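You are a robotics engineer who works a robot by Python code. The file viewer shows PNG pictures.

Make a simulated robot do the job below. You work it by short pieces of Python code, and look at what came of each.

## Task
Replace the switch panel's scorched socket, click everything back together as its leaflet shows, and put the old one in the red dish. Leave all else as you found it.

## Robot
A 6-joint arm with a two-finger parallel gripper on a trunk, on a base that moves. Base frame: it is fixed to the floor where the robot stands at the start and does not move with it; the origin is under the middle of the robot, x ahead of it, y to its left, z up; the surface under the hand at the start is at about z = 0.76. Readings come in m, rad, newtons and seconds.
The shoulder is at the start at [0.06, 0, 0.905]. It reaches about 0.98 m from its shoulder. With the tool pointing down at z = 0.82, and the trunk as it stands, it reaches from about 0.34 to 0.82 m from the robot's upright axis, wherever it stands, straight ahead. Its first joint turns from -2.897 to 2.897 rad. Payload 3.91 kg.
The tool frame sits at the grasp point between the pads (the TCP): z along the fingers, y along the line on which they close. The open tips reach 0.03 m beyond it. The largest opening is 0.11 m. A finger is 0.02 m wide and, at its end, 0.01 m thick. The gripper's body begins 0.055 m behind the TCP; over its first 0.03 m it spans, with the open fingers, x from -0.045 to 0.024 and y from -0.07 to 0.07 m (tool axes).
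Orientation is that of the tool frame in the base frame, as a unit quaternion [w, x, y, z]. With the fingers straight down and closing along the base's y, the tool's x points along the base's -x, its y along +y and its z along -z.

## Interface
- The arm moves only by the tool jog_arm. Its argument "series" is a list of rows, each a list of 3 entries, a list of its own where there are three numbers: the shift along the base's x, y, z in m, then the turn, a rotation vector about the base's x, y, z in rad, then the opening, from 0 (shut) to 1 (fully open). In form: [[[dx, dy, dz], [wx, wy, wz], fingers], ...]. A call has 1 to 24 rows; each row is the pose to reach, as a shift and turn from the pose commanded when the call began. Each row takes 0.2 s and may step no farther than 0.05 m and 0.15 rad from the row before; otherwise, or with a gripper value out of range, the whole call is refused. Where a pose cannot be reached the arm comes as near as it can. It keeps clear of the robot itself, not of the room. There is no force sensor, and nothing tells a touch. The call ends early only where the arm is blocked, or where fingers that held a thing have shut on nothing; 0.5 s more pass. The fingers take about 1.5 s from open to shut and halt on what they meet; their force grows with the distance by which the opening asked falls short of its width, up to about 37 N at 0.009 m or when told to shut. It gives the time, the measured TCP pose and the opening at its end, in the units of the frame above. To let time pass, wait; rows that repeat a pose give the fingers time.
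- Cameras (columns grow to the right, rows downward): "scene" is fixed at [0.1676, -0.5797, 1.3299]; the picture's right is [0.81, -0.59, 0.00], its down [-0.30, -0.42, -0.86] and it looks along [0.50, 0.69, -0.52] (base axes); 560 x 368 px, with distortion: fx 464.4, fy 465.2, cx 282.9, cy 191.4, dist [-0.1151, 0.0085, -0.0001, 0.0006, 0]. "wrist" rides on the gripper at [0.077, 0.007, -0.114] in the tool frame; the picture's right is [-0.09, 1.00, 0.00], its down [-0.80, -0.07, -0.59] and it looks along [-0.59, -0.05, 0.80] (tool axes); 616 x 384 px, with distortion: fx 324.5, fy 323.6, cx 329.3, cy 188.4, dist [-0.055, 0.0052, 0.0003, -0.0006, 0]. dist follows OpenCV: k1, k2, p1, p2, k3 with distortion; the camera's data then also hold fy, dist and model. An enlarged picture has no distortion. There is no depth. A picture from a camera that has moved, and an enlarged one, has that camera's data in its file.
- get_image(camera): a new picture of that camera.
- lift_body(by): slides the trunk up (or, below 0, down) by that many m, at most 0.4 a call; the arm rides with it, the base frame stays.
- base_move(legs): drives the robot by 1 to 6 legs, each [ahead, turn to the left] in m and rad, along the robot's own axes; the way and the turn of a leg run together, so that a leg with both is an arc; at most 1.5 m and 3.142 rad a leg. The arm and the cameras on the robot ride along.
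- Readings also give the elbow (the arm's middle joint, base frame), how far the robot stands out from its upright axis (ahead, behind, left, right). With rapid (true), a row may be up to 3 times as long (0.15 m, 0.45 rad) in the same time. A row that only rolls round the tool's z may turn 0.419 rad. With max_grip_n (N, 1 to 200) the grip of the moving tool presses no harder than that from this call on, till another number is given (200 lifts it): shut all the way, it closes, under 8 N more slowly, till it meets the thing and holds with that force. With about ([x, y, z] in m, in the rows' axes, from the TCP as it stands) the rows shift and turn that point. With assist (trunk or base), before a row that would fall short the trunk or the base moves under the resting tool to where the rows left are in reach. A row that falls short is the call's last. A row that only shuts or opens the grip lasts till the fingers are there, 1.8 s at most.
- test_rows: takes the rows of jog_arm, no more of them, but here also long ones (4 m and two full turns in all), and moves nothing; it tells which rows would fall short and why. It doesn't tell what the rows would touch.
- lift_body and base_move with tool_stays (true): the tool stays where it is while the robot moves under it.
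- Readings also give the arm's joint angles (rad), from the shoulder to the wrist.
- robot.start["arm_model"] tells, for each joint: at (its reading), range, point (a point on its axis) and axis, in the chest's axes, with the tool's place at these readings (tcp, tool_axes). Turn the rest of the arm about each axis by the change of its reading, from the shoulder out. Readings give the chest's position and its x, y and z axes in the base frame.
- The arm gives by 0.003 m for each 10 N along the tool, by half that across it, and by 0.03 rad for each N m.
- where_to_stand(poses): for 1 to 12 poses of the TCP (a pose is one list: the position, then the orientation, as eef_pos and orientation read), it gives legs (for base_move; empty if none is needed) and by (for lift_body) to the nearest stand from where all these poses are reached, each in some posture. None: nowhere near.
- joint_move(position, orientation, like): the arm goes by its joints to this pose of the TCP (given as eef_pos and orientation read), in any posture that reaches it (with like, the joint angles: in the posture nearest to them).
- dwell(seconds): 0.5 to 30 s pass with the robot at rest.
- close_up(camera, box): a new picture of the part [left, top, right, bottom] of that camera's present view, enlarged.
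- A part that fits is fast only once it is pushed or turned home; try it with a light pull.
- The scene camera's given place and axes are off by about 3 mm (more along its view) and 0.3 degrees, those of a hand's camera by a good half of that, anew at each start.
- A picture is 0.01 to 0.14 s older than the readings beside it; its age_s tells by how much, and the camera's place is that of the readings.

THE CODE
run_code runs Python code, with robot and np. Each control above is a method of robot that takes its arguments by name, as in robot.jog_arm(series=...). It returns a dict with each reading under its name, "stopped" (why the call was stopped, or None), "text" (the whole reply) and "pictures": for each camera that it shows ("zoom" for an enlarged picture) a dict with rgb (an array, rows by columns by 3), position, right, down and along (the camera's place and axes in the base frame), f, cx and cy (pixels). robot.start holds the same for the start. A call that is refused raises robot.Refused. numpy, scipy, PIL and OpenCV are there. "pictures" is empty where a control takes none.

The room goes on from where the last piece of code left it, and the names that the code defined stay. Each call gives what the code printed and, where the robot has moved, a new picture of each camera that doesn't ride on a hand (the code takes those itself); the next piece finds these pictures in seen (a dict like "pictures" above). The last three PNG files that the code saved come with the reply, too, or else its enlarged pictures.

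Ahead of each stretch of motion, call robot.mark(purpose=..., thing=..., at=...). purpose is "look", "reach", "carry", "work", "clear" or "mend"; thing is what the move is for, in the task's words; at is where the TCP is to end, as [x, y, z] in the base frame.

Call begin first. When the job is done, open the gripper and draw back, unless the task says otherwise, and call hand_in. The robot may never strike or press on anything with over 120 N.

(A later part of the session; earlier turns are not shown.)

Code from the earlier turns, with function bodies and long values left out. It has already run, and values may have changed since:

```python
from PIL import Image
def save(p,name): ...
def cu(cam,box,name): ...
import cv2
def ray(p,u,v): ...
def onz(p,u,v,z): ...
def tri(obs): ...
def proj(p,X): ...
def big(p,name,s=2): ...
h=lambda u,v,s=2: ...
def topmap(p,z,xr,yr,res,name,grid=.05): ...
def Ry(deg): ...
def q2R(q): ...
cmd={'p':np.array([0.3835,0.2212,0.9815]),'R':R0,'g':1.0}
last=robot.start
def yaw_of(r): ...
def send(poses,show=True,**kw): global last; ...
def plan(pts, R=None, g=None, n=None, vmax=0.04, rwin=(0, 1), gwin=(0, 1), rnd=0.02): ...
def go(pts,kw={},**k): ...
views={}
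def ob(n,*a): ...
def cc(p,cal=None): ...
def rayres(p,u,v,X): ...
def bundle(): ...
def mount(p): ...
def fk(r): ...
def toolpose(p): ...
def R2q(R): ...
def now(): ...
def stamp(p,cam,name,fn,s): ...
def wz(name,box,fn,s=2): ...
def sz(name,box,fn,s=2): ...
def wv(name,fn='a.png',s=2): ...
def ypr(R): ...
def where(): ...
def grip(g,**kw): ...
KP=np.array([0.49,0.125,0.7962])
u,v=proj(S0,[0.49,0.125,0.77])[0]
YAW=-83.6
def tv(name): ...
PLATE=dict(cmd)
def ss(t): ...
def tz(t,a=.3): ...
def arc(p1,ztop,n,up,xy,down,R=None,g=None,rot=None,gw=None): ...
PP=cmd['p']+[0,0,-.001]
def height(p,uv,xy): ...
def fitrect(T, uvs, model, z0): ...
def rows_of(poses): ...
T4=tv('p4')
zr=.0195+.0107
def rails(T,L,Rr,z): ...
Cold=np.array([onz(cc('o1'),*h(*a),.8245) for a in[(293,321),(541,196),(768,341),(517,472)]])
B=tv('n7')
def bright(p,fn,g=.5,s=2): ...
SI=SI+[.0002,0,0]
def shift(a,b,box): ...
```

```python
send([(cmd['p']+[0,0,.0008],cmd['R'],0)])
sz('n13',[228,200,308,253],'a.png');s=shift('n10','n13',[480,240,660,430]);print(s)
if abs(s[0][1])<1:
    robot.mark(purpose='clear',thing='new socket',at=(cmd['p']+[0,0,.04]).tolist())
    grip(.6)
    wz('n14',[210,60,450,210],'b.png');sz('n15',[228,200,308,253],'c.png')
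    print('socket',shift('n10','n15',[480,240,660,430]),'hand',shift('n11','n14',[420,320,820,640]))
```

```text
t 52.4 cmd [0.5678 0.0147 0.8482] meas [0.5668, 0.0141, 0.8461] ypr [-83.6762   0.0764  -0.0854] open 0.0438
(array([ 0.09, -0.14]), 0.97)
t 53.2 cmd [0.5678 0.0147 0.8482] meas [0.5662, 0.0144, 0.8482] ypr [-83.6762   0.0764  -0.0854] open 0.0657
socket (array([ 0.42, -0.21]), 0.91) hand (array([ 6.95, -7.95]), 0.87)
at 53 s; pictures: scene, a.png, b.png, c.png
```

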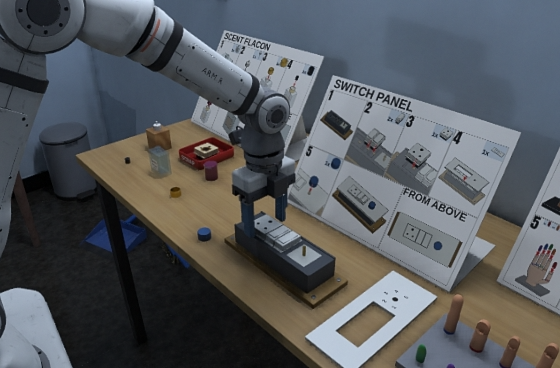

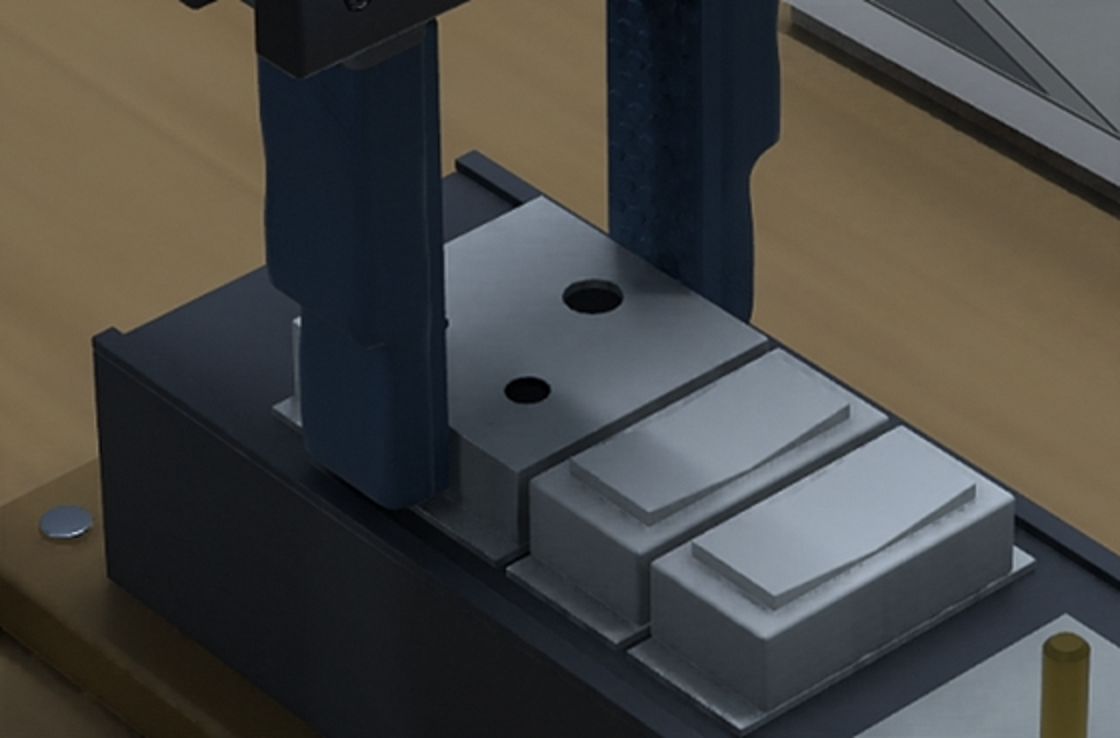

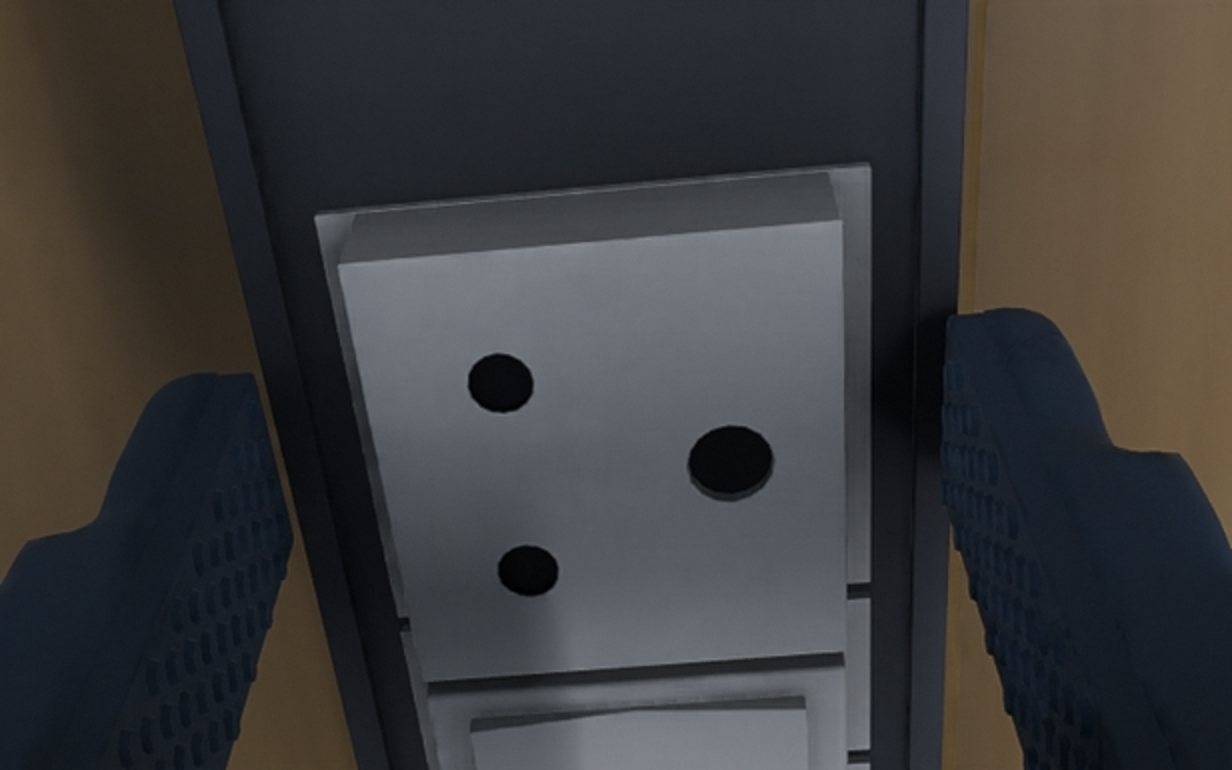

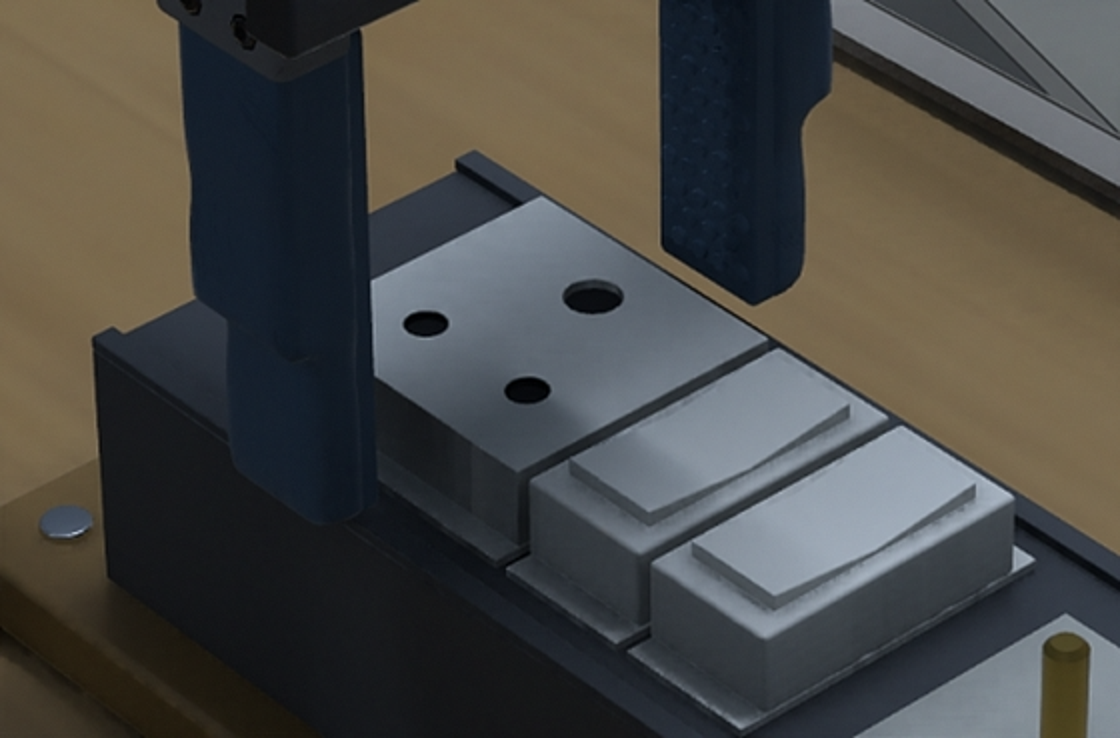

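```python
robot.mark(purpose='reach',thing='cover plate',at=PP.tolist())
send(arc(PP+[0,0,.0005],.895,23,(0,5),(1,17),(15,23),R=Ry(YAW+90),g=1,gw=(3,12)))
where()
wz('q1',[130,20,530,270],'a.png');sz('q2',[290,240,480,366],'b.png')
print(shift('p11','q1',[460,470,790,610]))
```

```text
t 58.1 cmd [ 0.611  -0.237   0.7907] meas [0.6107, -0.2363, 0.7895] ypr [6.0736 0.1205 0.1083] open 0.1098
tool [ 0.6098 -0.2371  0.7914] [6.1299 0.0804 0.1088] tool-cmd [-0.0012 -0.0001  0.0007]
(array([-8.14, -2.03]), 0.92)
at 58 s; pictures: scene, a.png, b.png
```

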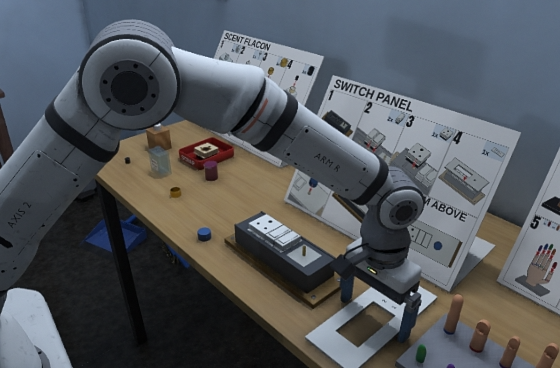

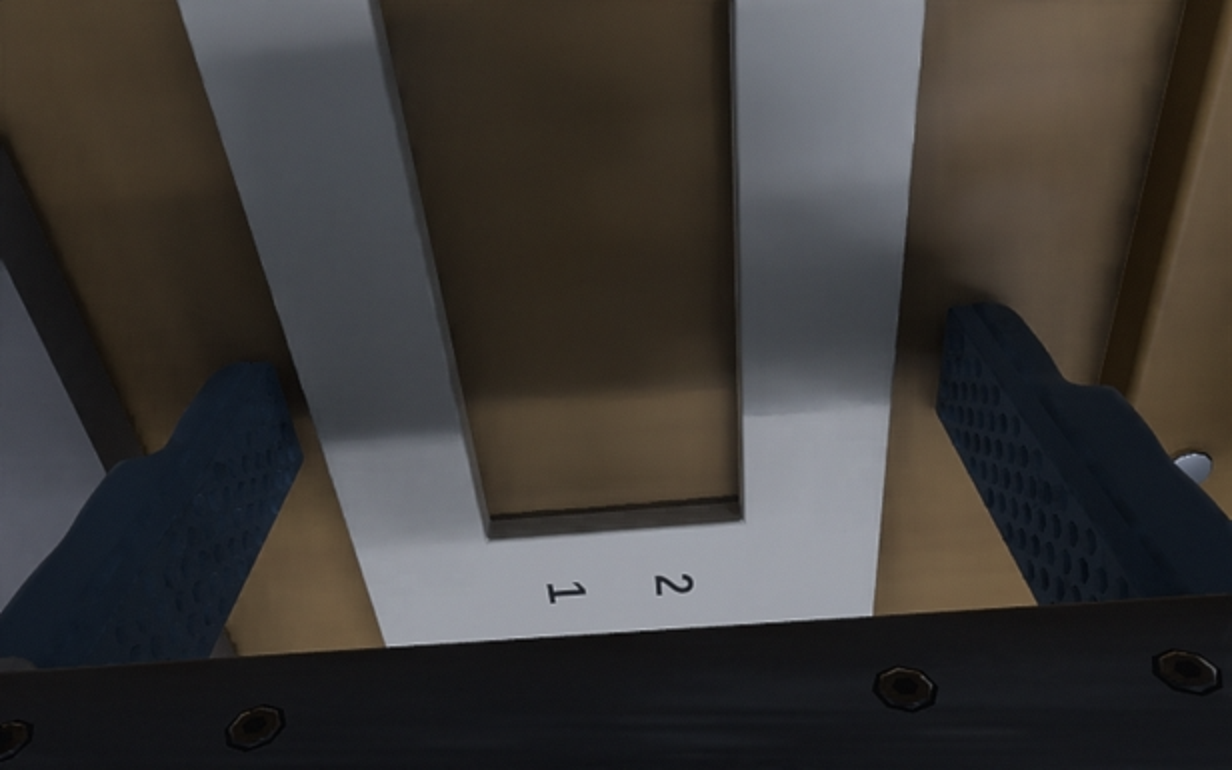

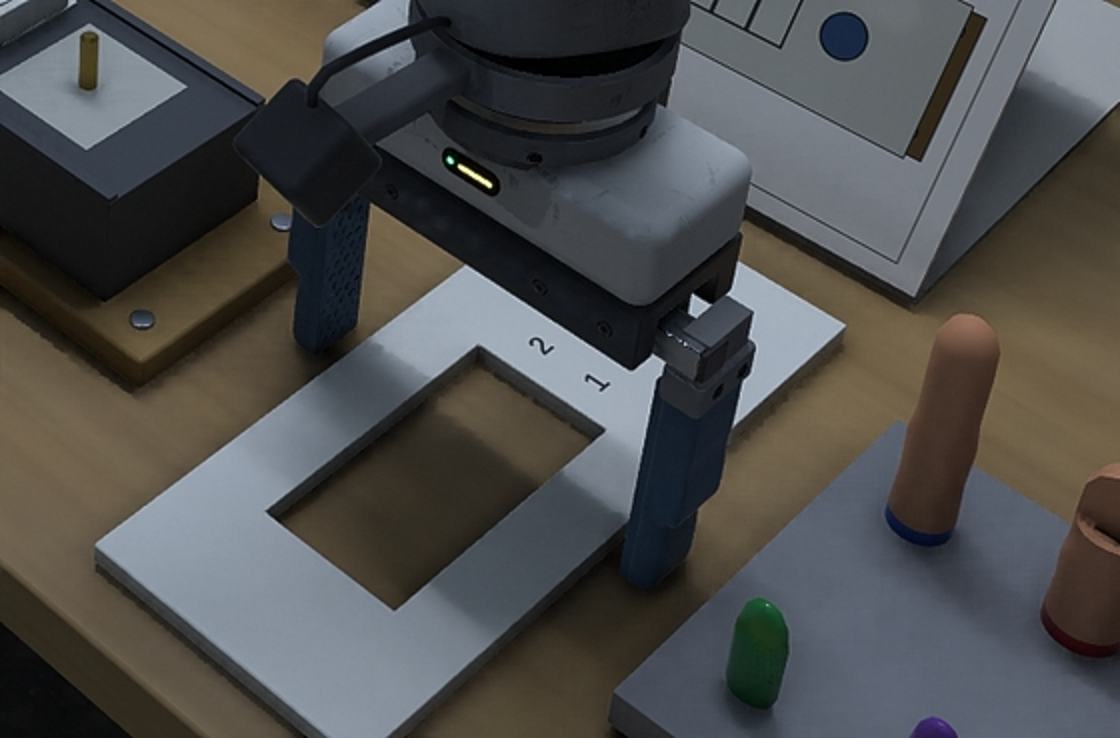

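```python
P2=cmd['p']+cmd['R'].apply([0,-.0012,.0002])
send([(P2,cmd['R'],.96),(P2,cmd['R'],0)])
wz('q3',[130,20,530,270],None);print(shift('p4','q3',[520,560,760,610]),shift('p7','q3',[460,500,790,610]))
if .092<last['opening']<.098:
    PI=PLATE['p']+[.0007,0,0]
    robot.mark(purpose='carry',thing='cover plate, back onto the switch panel',at=PI.tolist())
    send(arc(PI+[0,0,.024],.895,24,(0,7),(4,20),(18,24),R=Ry(YAW-.1)))
    where()
    wz('q4',[130,20,530,270],'a.png');sz('q5',[215,185,355,277],'b.png');wv('q4f',None)
```

```text
t 59.4 cmd [ 0.6111 -0.2382  0.7905] meas [0.6109, -0.2386, 0.7911] ypr [6.5377 0.0065 0.1144] open 0.0949
(array([-0.65,  0.87]), 0.97) (array([-0.7 , -0.03]), 0.89)
t 64.5 cmd [ 0.5727 -0.0316  0.869 ] meas [0.5729, -0.031, 0.8686] ypr [-83.6763   0.1618  -0.0089] open 0.0949
tool [ 0.5727 -0.0331  0.8692] [-83.5909  -0.0196  -0.1461] tool-cmd [-0.0001 -0.0016  0.0002]
at 64 s; pictures: scene, a.png, b.png
```

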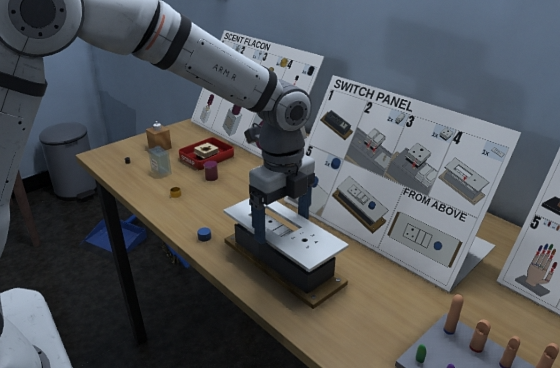

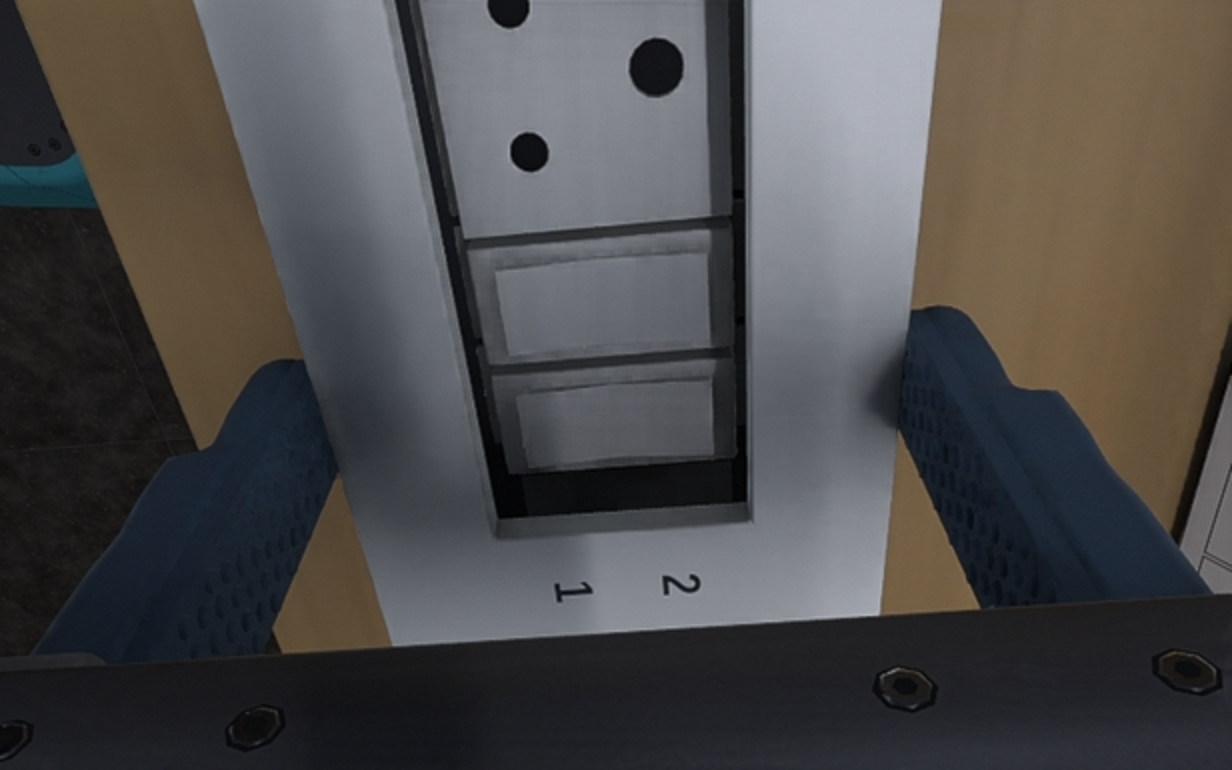

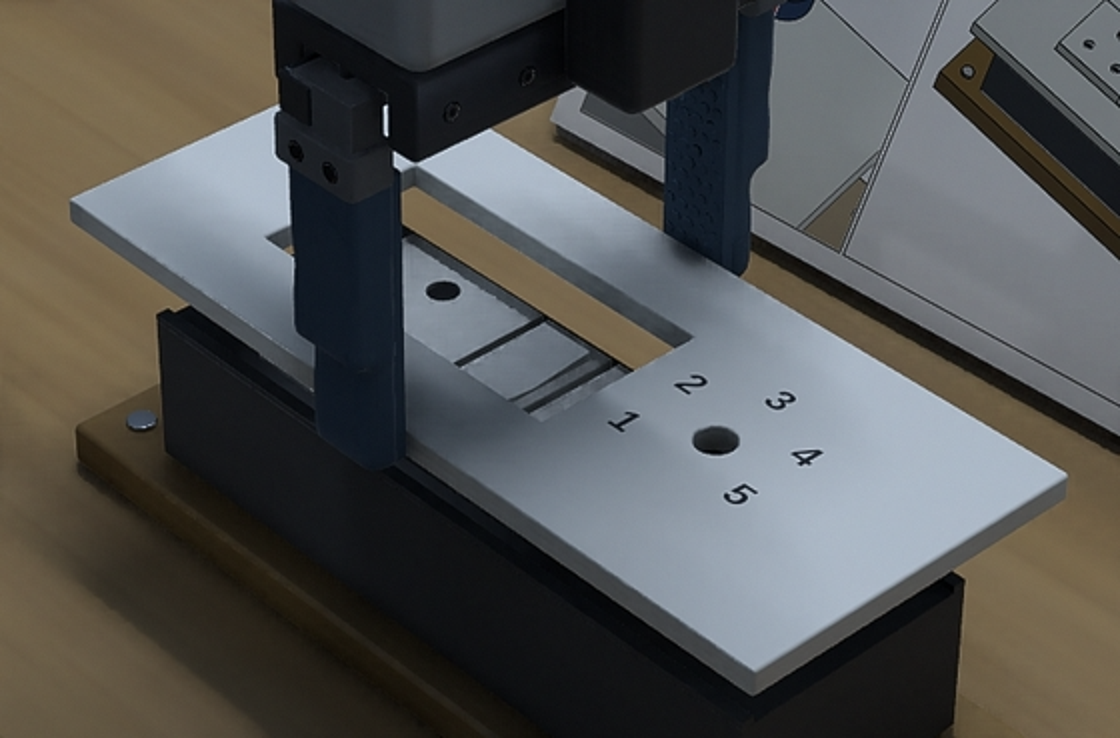

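```python
ref=[((448,301),.0206),((746,275),.0206),((662,111),.0206),((481,336),.0176),((719,318),.0176),((505,469),.0176),((723,455),.0176),((477,436),.0206),((748,416),.0206)]
M4=np.array([onz(T4,*h(*a),z) for a,z in ref])
f=fitrect(tv('q4'),[(463,239),(731,215),(656,67),(496,270),(708,253),(517,394),(712,379),(489,365),(733,347)],M4,.024);print(f,cmd['R'].apply(f[0]))
C0=np.array([onz(cc('pl0'),*h(*a),.8198) for a in[(75,206),(751,682),(1058,481),(712,449)]])
for dz in(.023,.024,.025):
    C1=np.array([onz(cc('q5'),*h(*a),.8198+dz) for a in[(69,200),(754,672),(1068,474),(716,440)]]);print(dz,(C1-C0)[:,:2].ravel())
```

```text
(array([ 0.001 , -0.0001,  0.0232]), np.float64(0.021866854675934817), np.float64(1.4838362925239608)) [-0.0002  0.001  -0.0232]
0.023 [0.0015 0.0023 0.0004 0.0008 0.0009 0.0006 0.0014 0.0014]
0.024 [ 0.0008  0.0009 -0.0003 -0.     -0.     -0.0003  0.0005  0.0003]
0.025 [ 0.0001 -0.0004 -0.0011 -0.0009 -0.001  -0.0012 -0.0003 -0.0007]
at 64 s; pictures: none, as the robot has not moved
```

```python
PI=PI+[-.0001,.0003,0]
robot.mark(purpose='carry',thing='cover plate, back onto the switch panel',at=PI.tolist())
send([(PI+[0,0,z],cmd['R'],0) for z in(.022,.018,.014,.011,.008,.006)])
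where()
wz('q6',[130,20,530,270],'a.png');sz('q7',[215,195,355,287],'b.png')
```

```text
t 65.9 cmd [ 0.5726 -0.0313  0.851 ] meas [0.5728, -0.0319, 0.8503] ypr [-83.8382   0.0853   0.0766] open 0.0949
tool [ 0.5721 -0.0317  0.8507] [-83.7148  -0.066   -0.0981] tool-cmd [-0.0005 -0.0005 -0.0003]
at 66 s; pictures: scene, a.png, b.png
```

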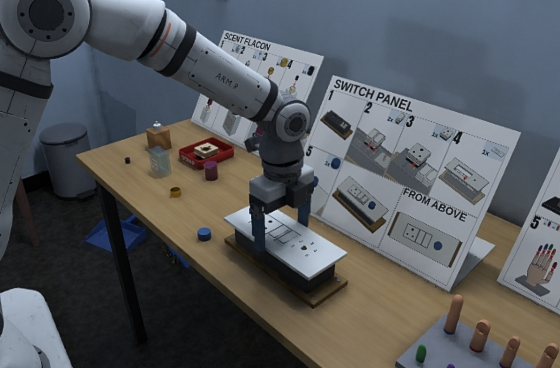

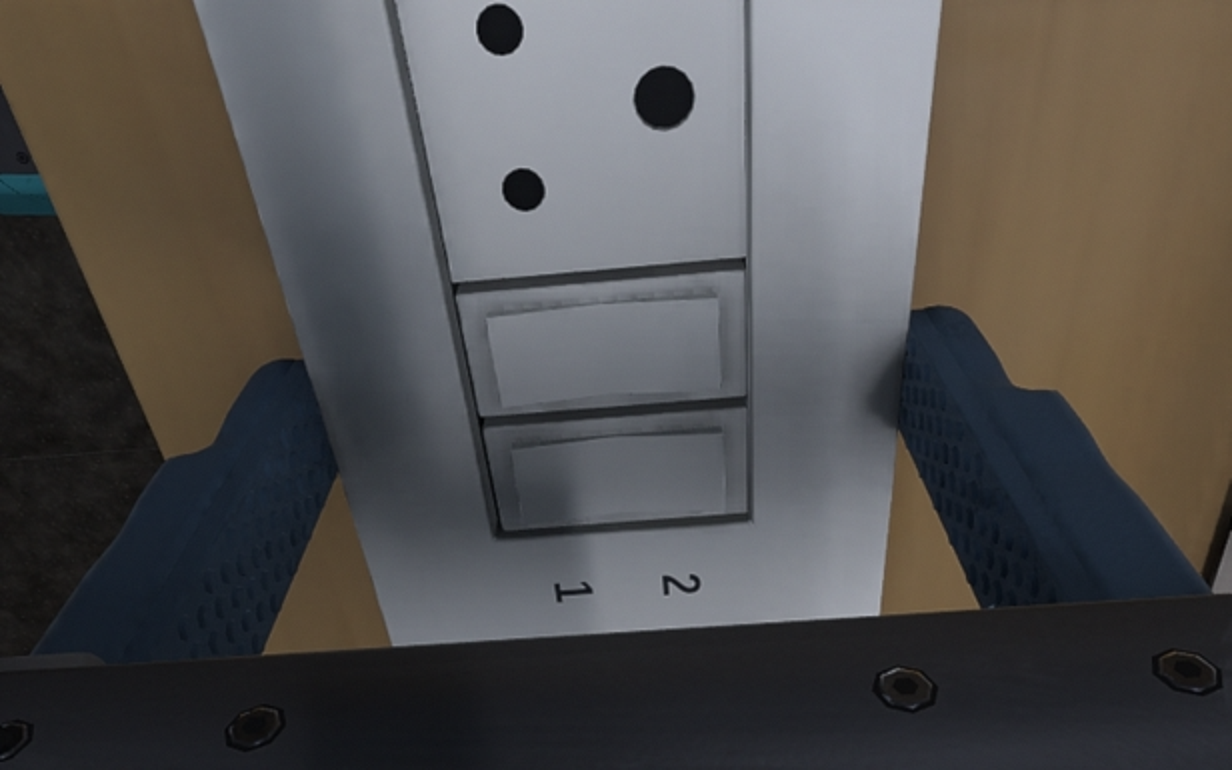

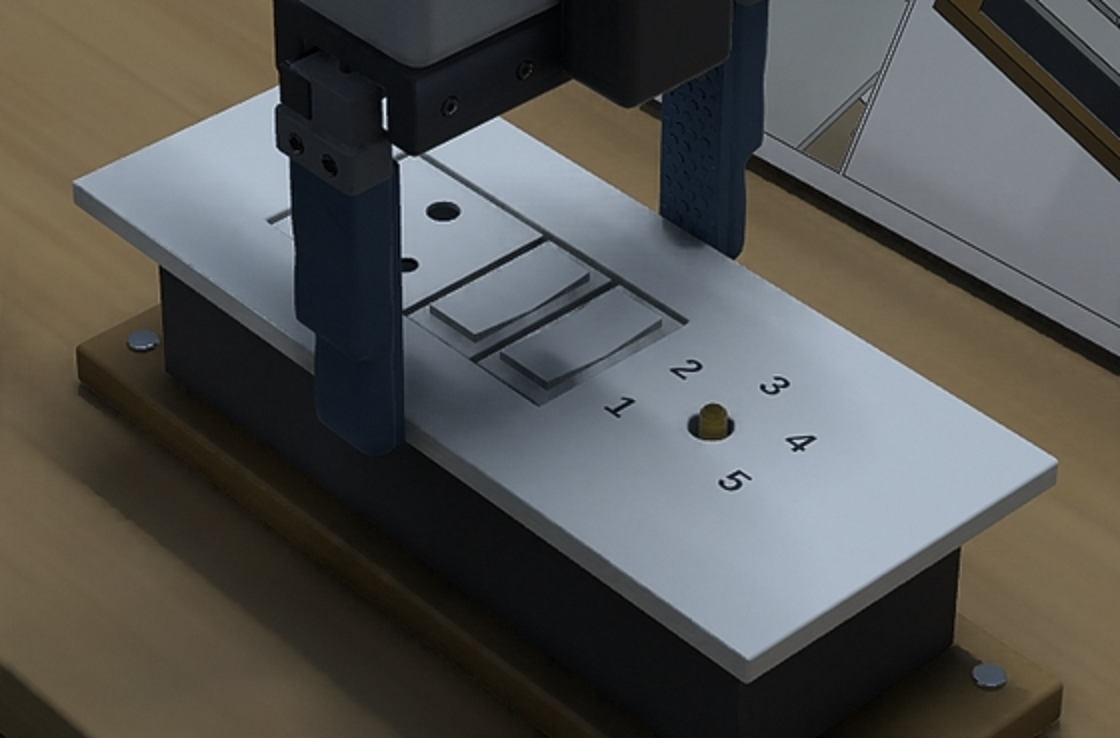

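```python
PI=PI+[.0004,0,0]
robot.mark(purpose='work',thing='cover plate: press it home',at=PI.tolist())
send([(PI+[0,0,z],cmd['R'],0) for z in(.004,.001,-.002,-.005,-.007)])
where()
wz('q8',[130,20,530,270],'a.png');sz('q9',[215,195,355,287],'b.png')
def chk(v):print(v,[shift('pl0',v,b) for b in([590,370,840,530],[50,170,150,250],[700,640,800,720],[1000,440,1100,520])])
chk('q9')
```

```text
t 67.1 cmd [ 0.573  -0.0313  0.838 ] meas [0.5733, -0.0328, 0.8442] ypr [-83.6763   0.1618  -0.0089] open 0.0949
tool [ 0.5734 -0.0324  0.845 ] [-83.5812   0.0131   0.0439] tool-cmd [ 0.0004 -0.0012  0.007 ]
q9 [(array([0.38, 0.08]), 0.94), (array([ 0.93, -1.05]), 0.91), (array([-0.85,  1.1 ]), 1.15), (array([-0.12,  0.82]), 0.99)]
at 67 s; pictures: scene, a.png, b.png
```

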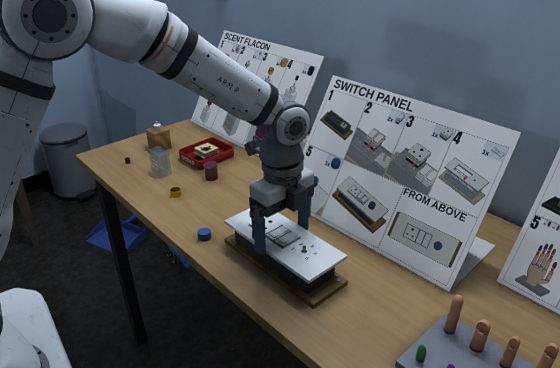

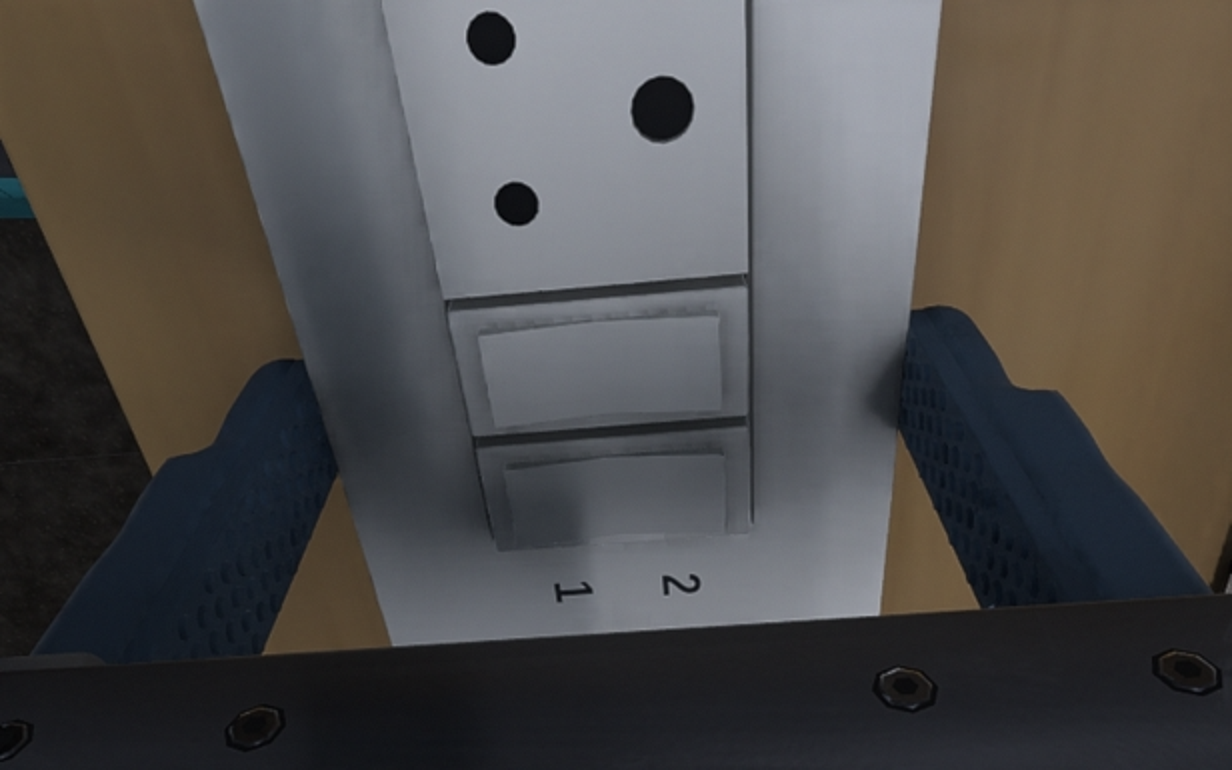

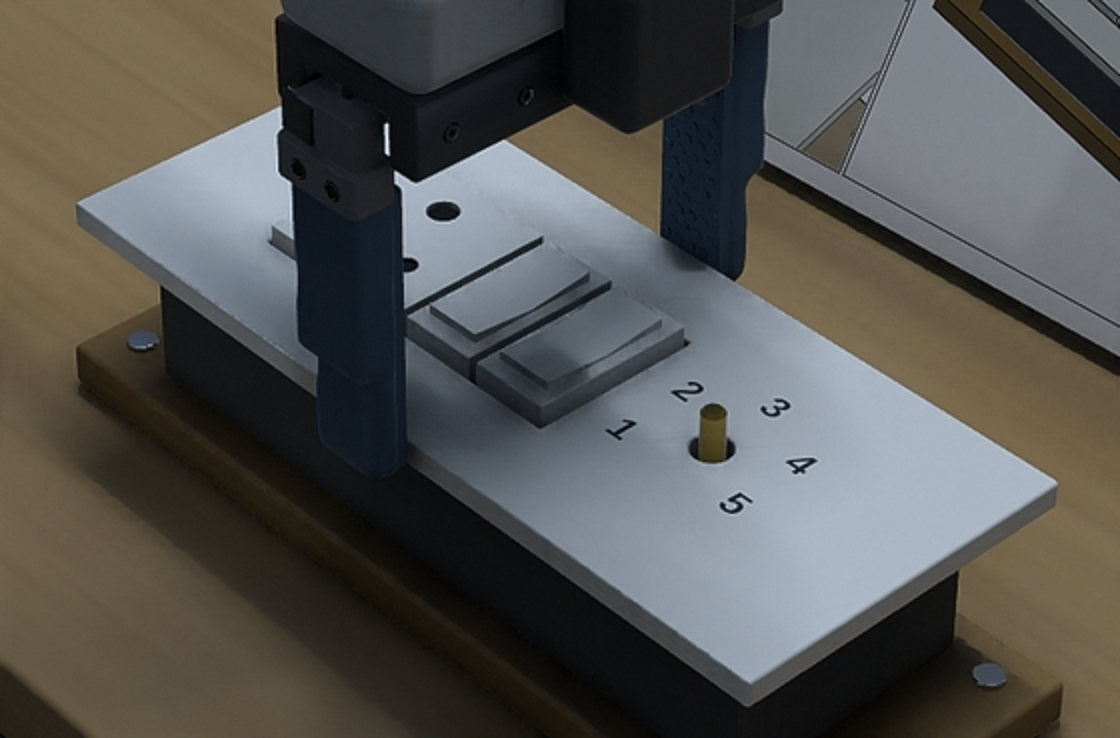

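```python
robot.mark(purpose='work',thing='cover plate: check with a light pull',at=(PI+[0,0,.002]).tolist())
send([(PI+[-.0002,-.0002,z],cmd['R'],0) for z in(-.003,0,.0019)])
sz('q10',[215,195,355,287],'a.png');wz('q11',[130,20,530,270],None);chk('q10');print(shift('q8','q11',[470,60,730,420]))
s=shift('q9','q10',[590,410,660,450]);s2=shift('q9','q10',[700,640,800,720]);print(s,s2)
if abs(s[0][1])<1.5 and abs(s2[0][1])<2:
    robot.mark(purpose='clear',thing='cover plate',at=(cmd['p']+[0,0,.04]).tolist())
    grip(1)
    wz('q12',[130,20,530,270],'b.png');sz('q13',[215,195,355,287],'c.png');chk('q13');print(shift('q11','q12',[470,60,730,420]))
```

```text
t 68.0 cmd [ 0.5728 -0.0315  0.8469] meas [0.5733, -0.0328, 0.8442] ypr [-83.6763   0.1618  -0.0089] open 0.0949
q10 [(array([0.37, 0.05]), 0.95), (array([ 1.19, -0.89]), 0.94), (array([-0.9 ,  1.11]), 1.09), (array([-0.01,  0.69]), 0.98)]
(array([1.01, 0.01]), 0.93)
(array([0.11, 0.07]), 0.99) (array([0.22, 0.23]), 1.02)
t 68.6 cmd [ 0.5728 -0.0315  0.8469] meas [0.5743, -0.0324, 0.8474] ypr [-83.6763   0.1618  -0.0089] open 0.11
q13 [(array([0.36, 0.11]), 0.94), (array([ 1.06, -0.93]), 0.96), (array([-0.58,  1.09]), 1.11), (array([-0.24,  0.81]), 0.97)]
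(array([-4.42, -0.7 ]), 0.85)
at 69 s; pictures: scene, a.png, b.png, c.png
```

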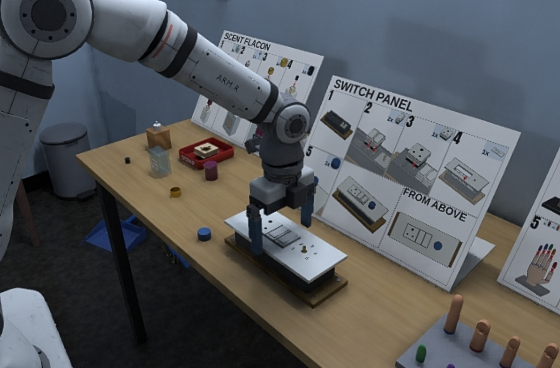

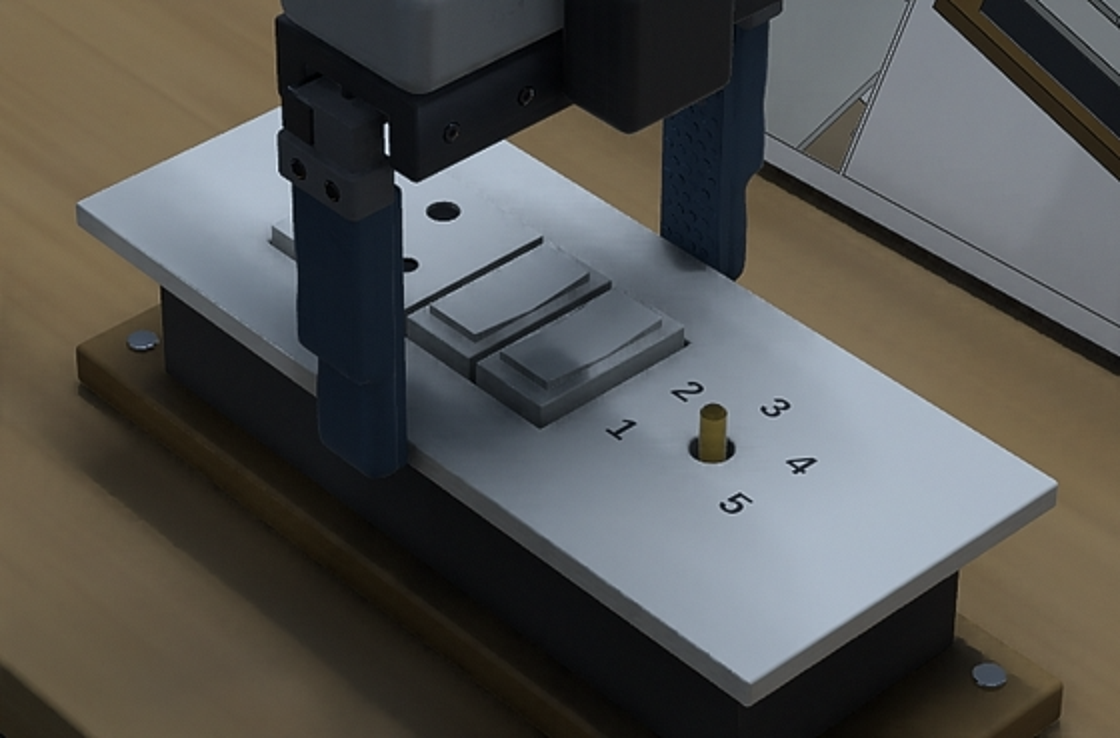

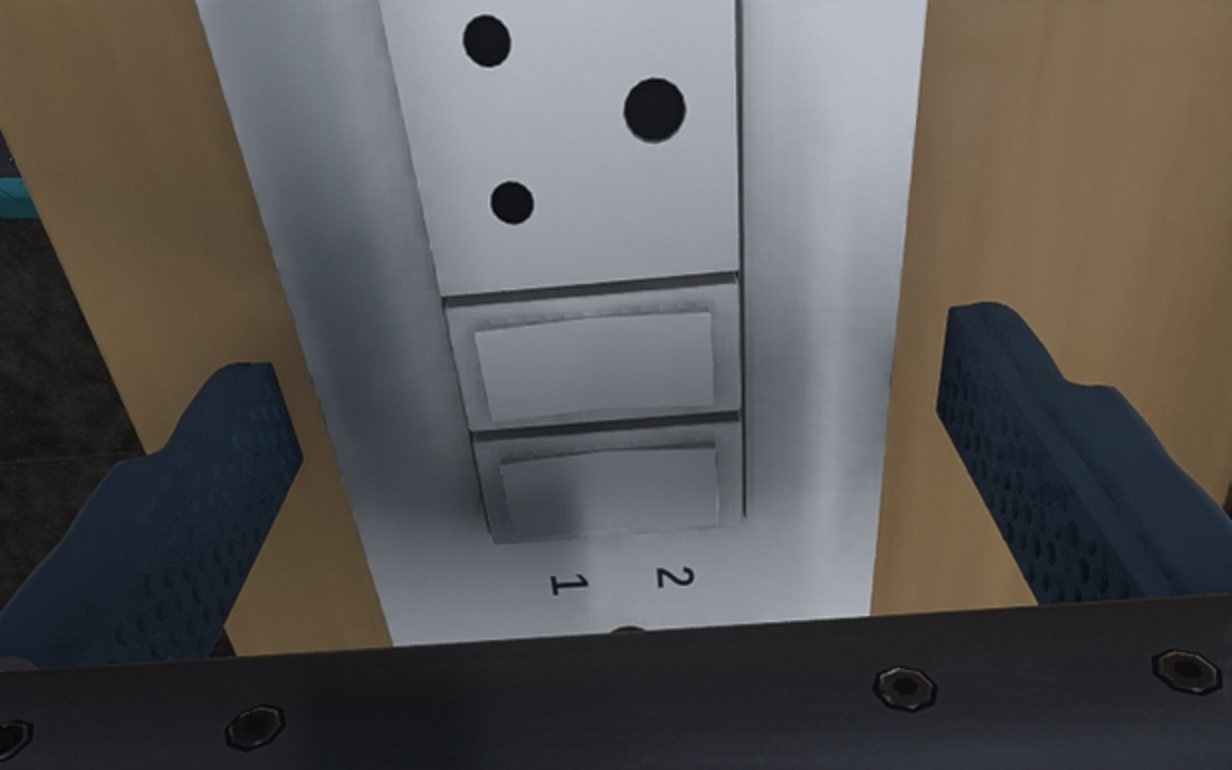

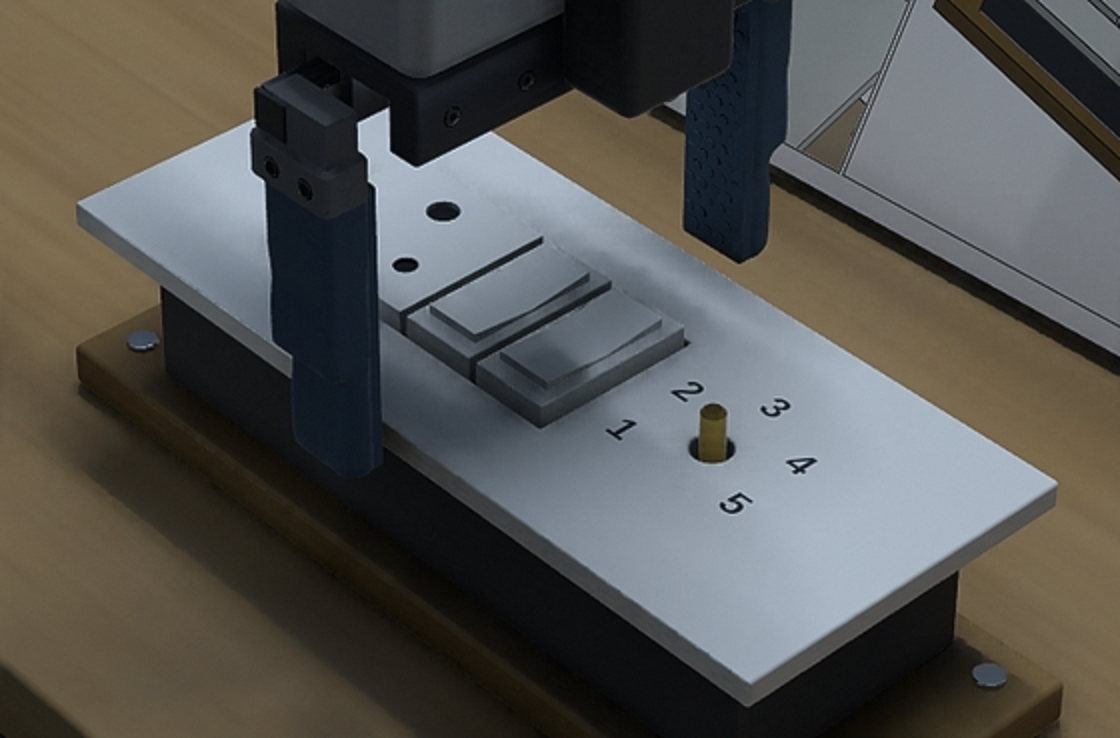

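```python
K2=KP+[0,0,-.0008]
robot.mark(purpose='reach',thing='knob',at=K2.tolist())
send(arc(K2,.885,17,(0,4),(2,11),(10,17),R=Ry(-83.4),g=.45,gw=(3,11)))
where()
wz('r1',[240,90,410,196],'a.png');sz('r2',[int(u-40),int(v-30),int(u+40),int(v+23)],'b.png')
print(shift('k10','r1',[460,150,810,670]),shift('k12','r1',[400,130,880,670]))
```

```text
t 72.4 cmd [0.49   0.125  0.7954] meas [0.4881, 0.1249, 0.7961] ypr [-83.4289   0.1619  -0.0093] open 0.0493
tool [0.4897 0.1241 0.7964] [-83.3314  -0.0747  -0.2224] tool-cmd [-0.0003 -0.0009  0.001 ]
(array([23.91, -7.78]), 0.46) (array([22.83,  6.09]), 0.83)
at 72 s; pictures: scene, a.png, b.png
```

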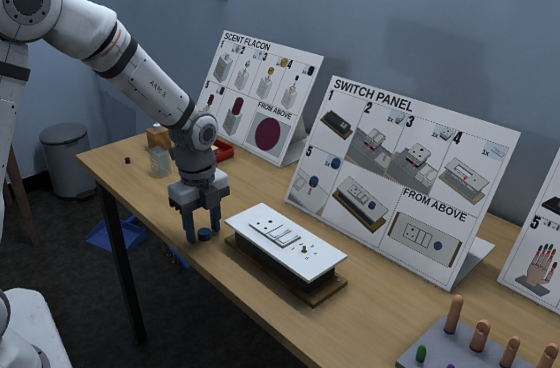

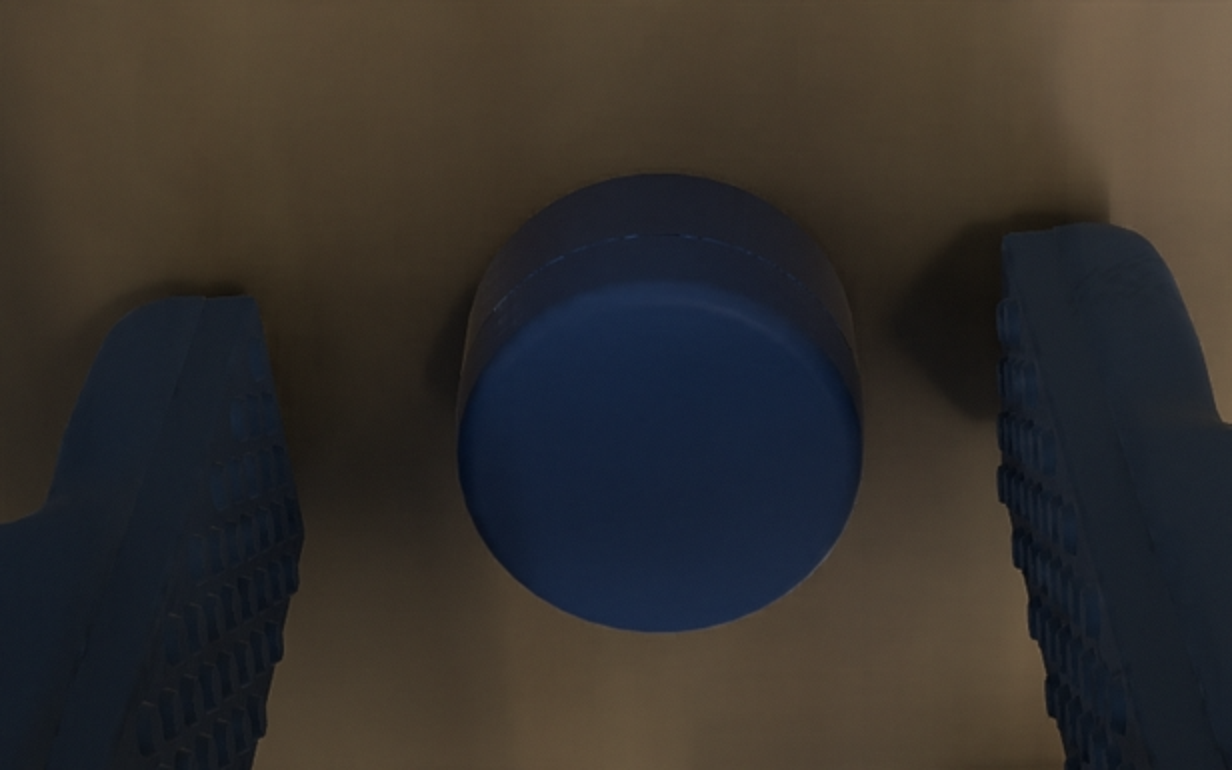

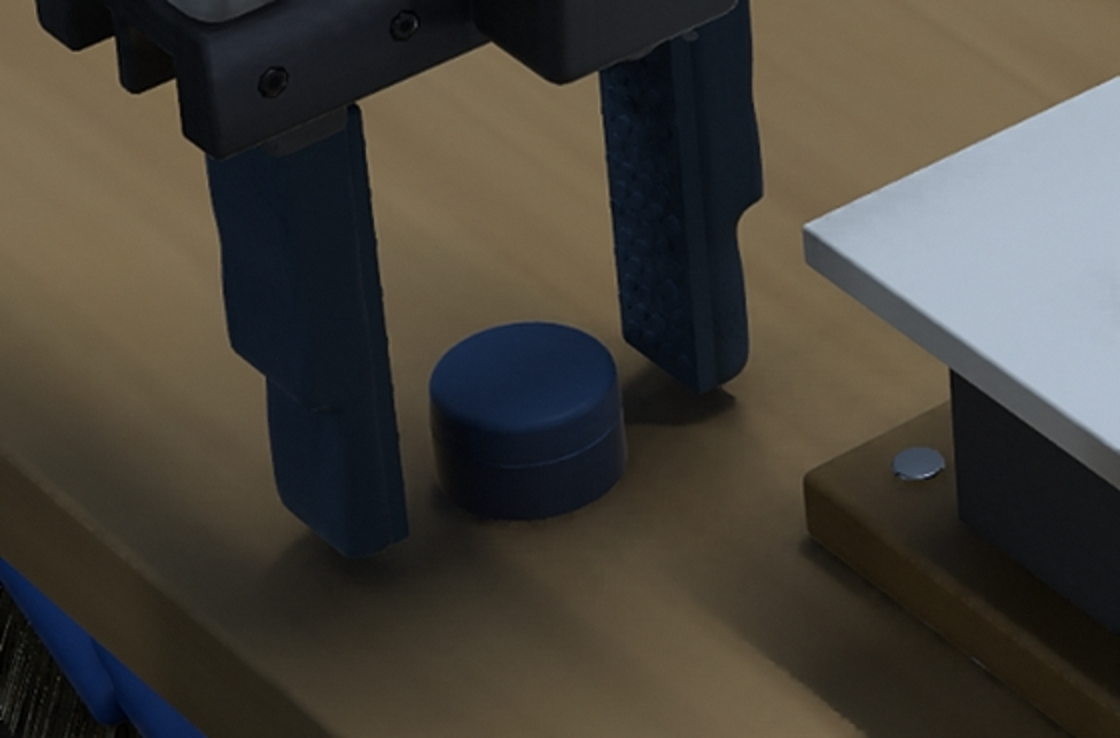

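```python
K2=cmd['p']+cmd['R'].apply([0,.0012,.0012])
send([(K2,cmd['R'],.40),(K2,cmd['R'],0)])
wz('r3',[240,90,410,196],None);print(shift('k10','r3',[460,150,810,670]))
if .025<last['opening']<.029:
    KI=np.array([0.5790,-0.0876,0.8558])
    robot.mark(purpose='carry',thing='knob, back onto its shaft',at=KI.tolist())
    send(arc(KI+[0,0,.017],.888,18,(0,7),(4,15),(13,18)))
    where()
    wz('r4',[240,90,410,196],'a.png');wz('r5',[240,60,430,190],'b.png');sz('r6',[265,205,345,268],'c.png')
```

```text
t 73.3 cmd [0.4912 0.1251 0.7942] meas [0.4907, 0.1242, 0.795] ypr [-83.4289   0.1619  -0.0093] open 0.027
(array([0.2 , 2.27]), 0.59)
t 77.2 cmd [ 0.579  -0.0876  0.8728] meas [0.5786, -0.087, 0.8728] ypr [-83.4289   0.1619  -0.0093] open 0.027
tool [ 0.5779 -0.088   0.8728] [-83.2966   0.0737  -0.2801] tool-cmd [-0.0011 -0.0004  0.    ]
at 77 s; pictures: scene, a.png, b.png, c.png
```

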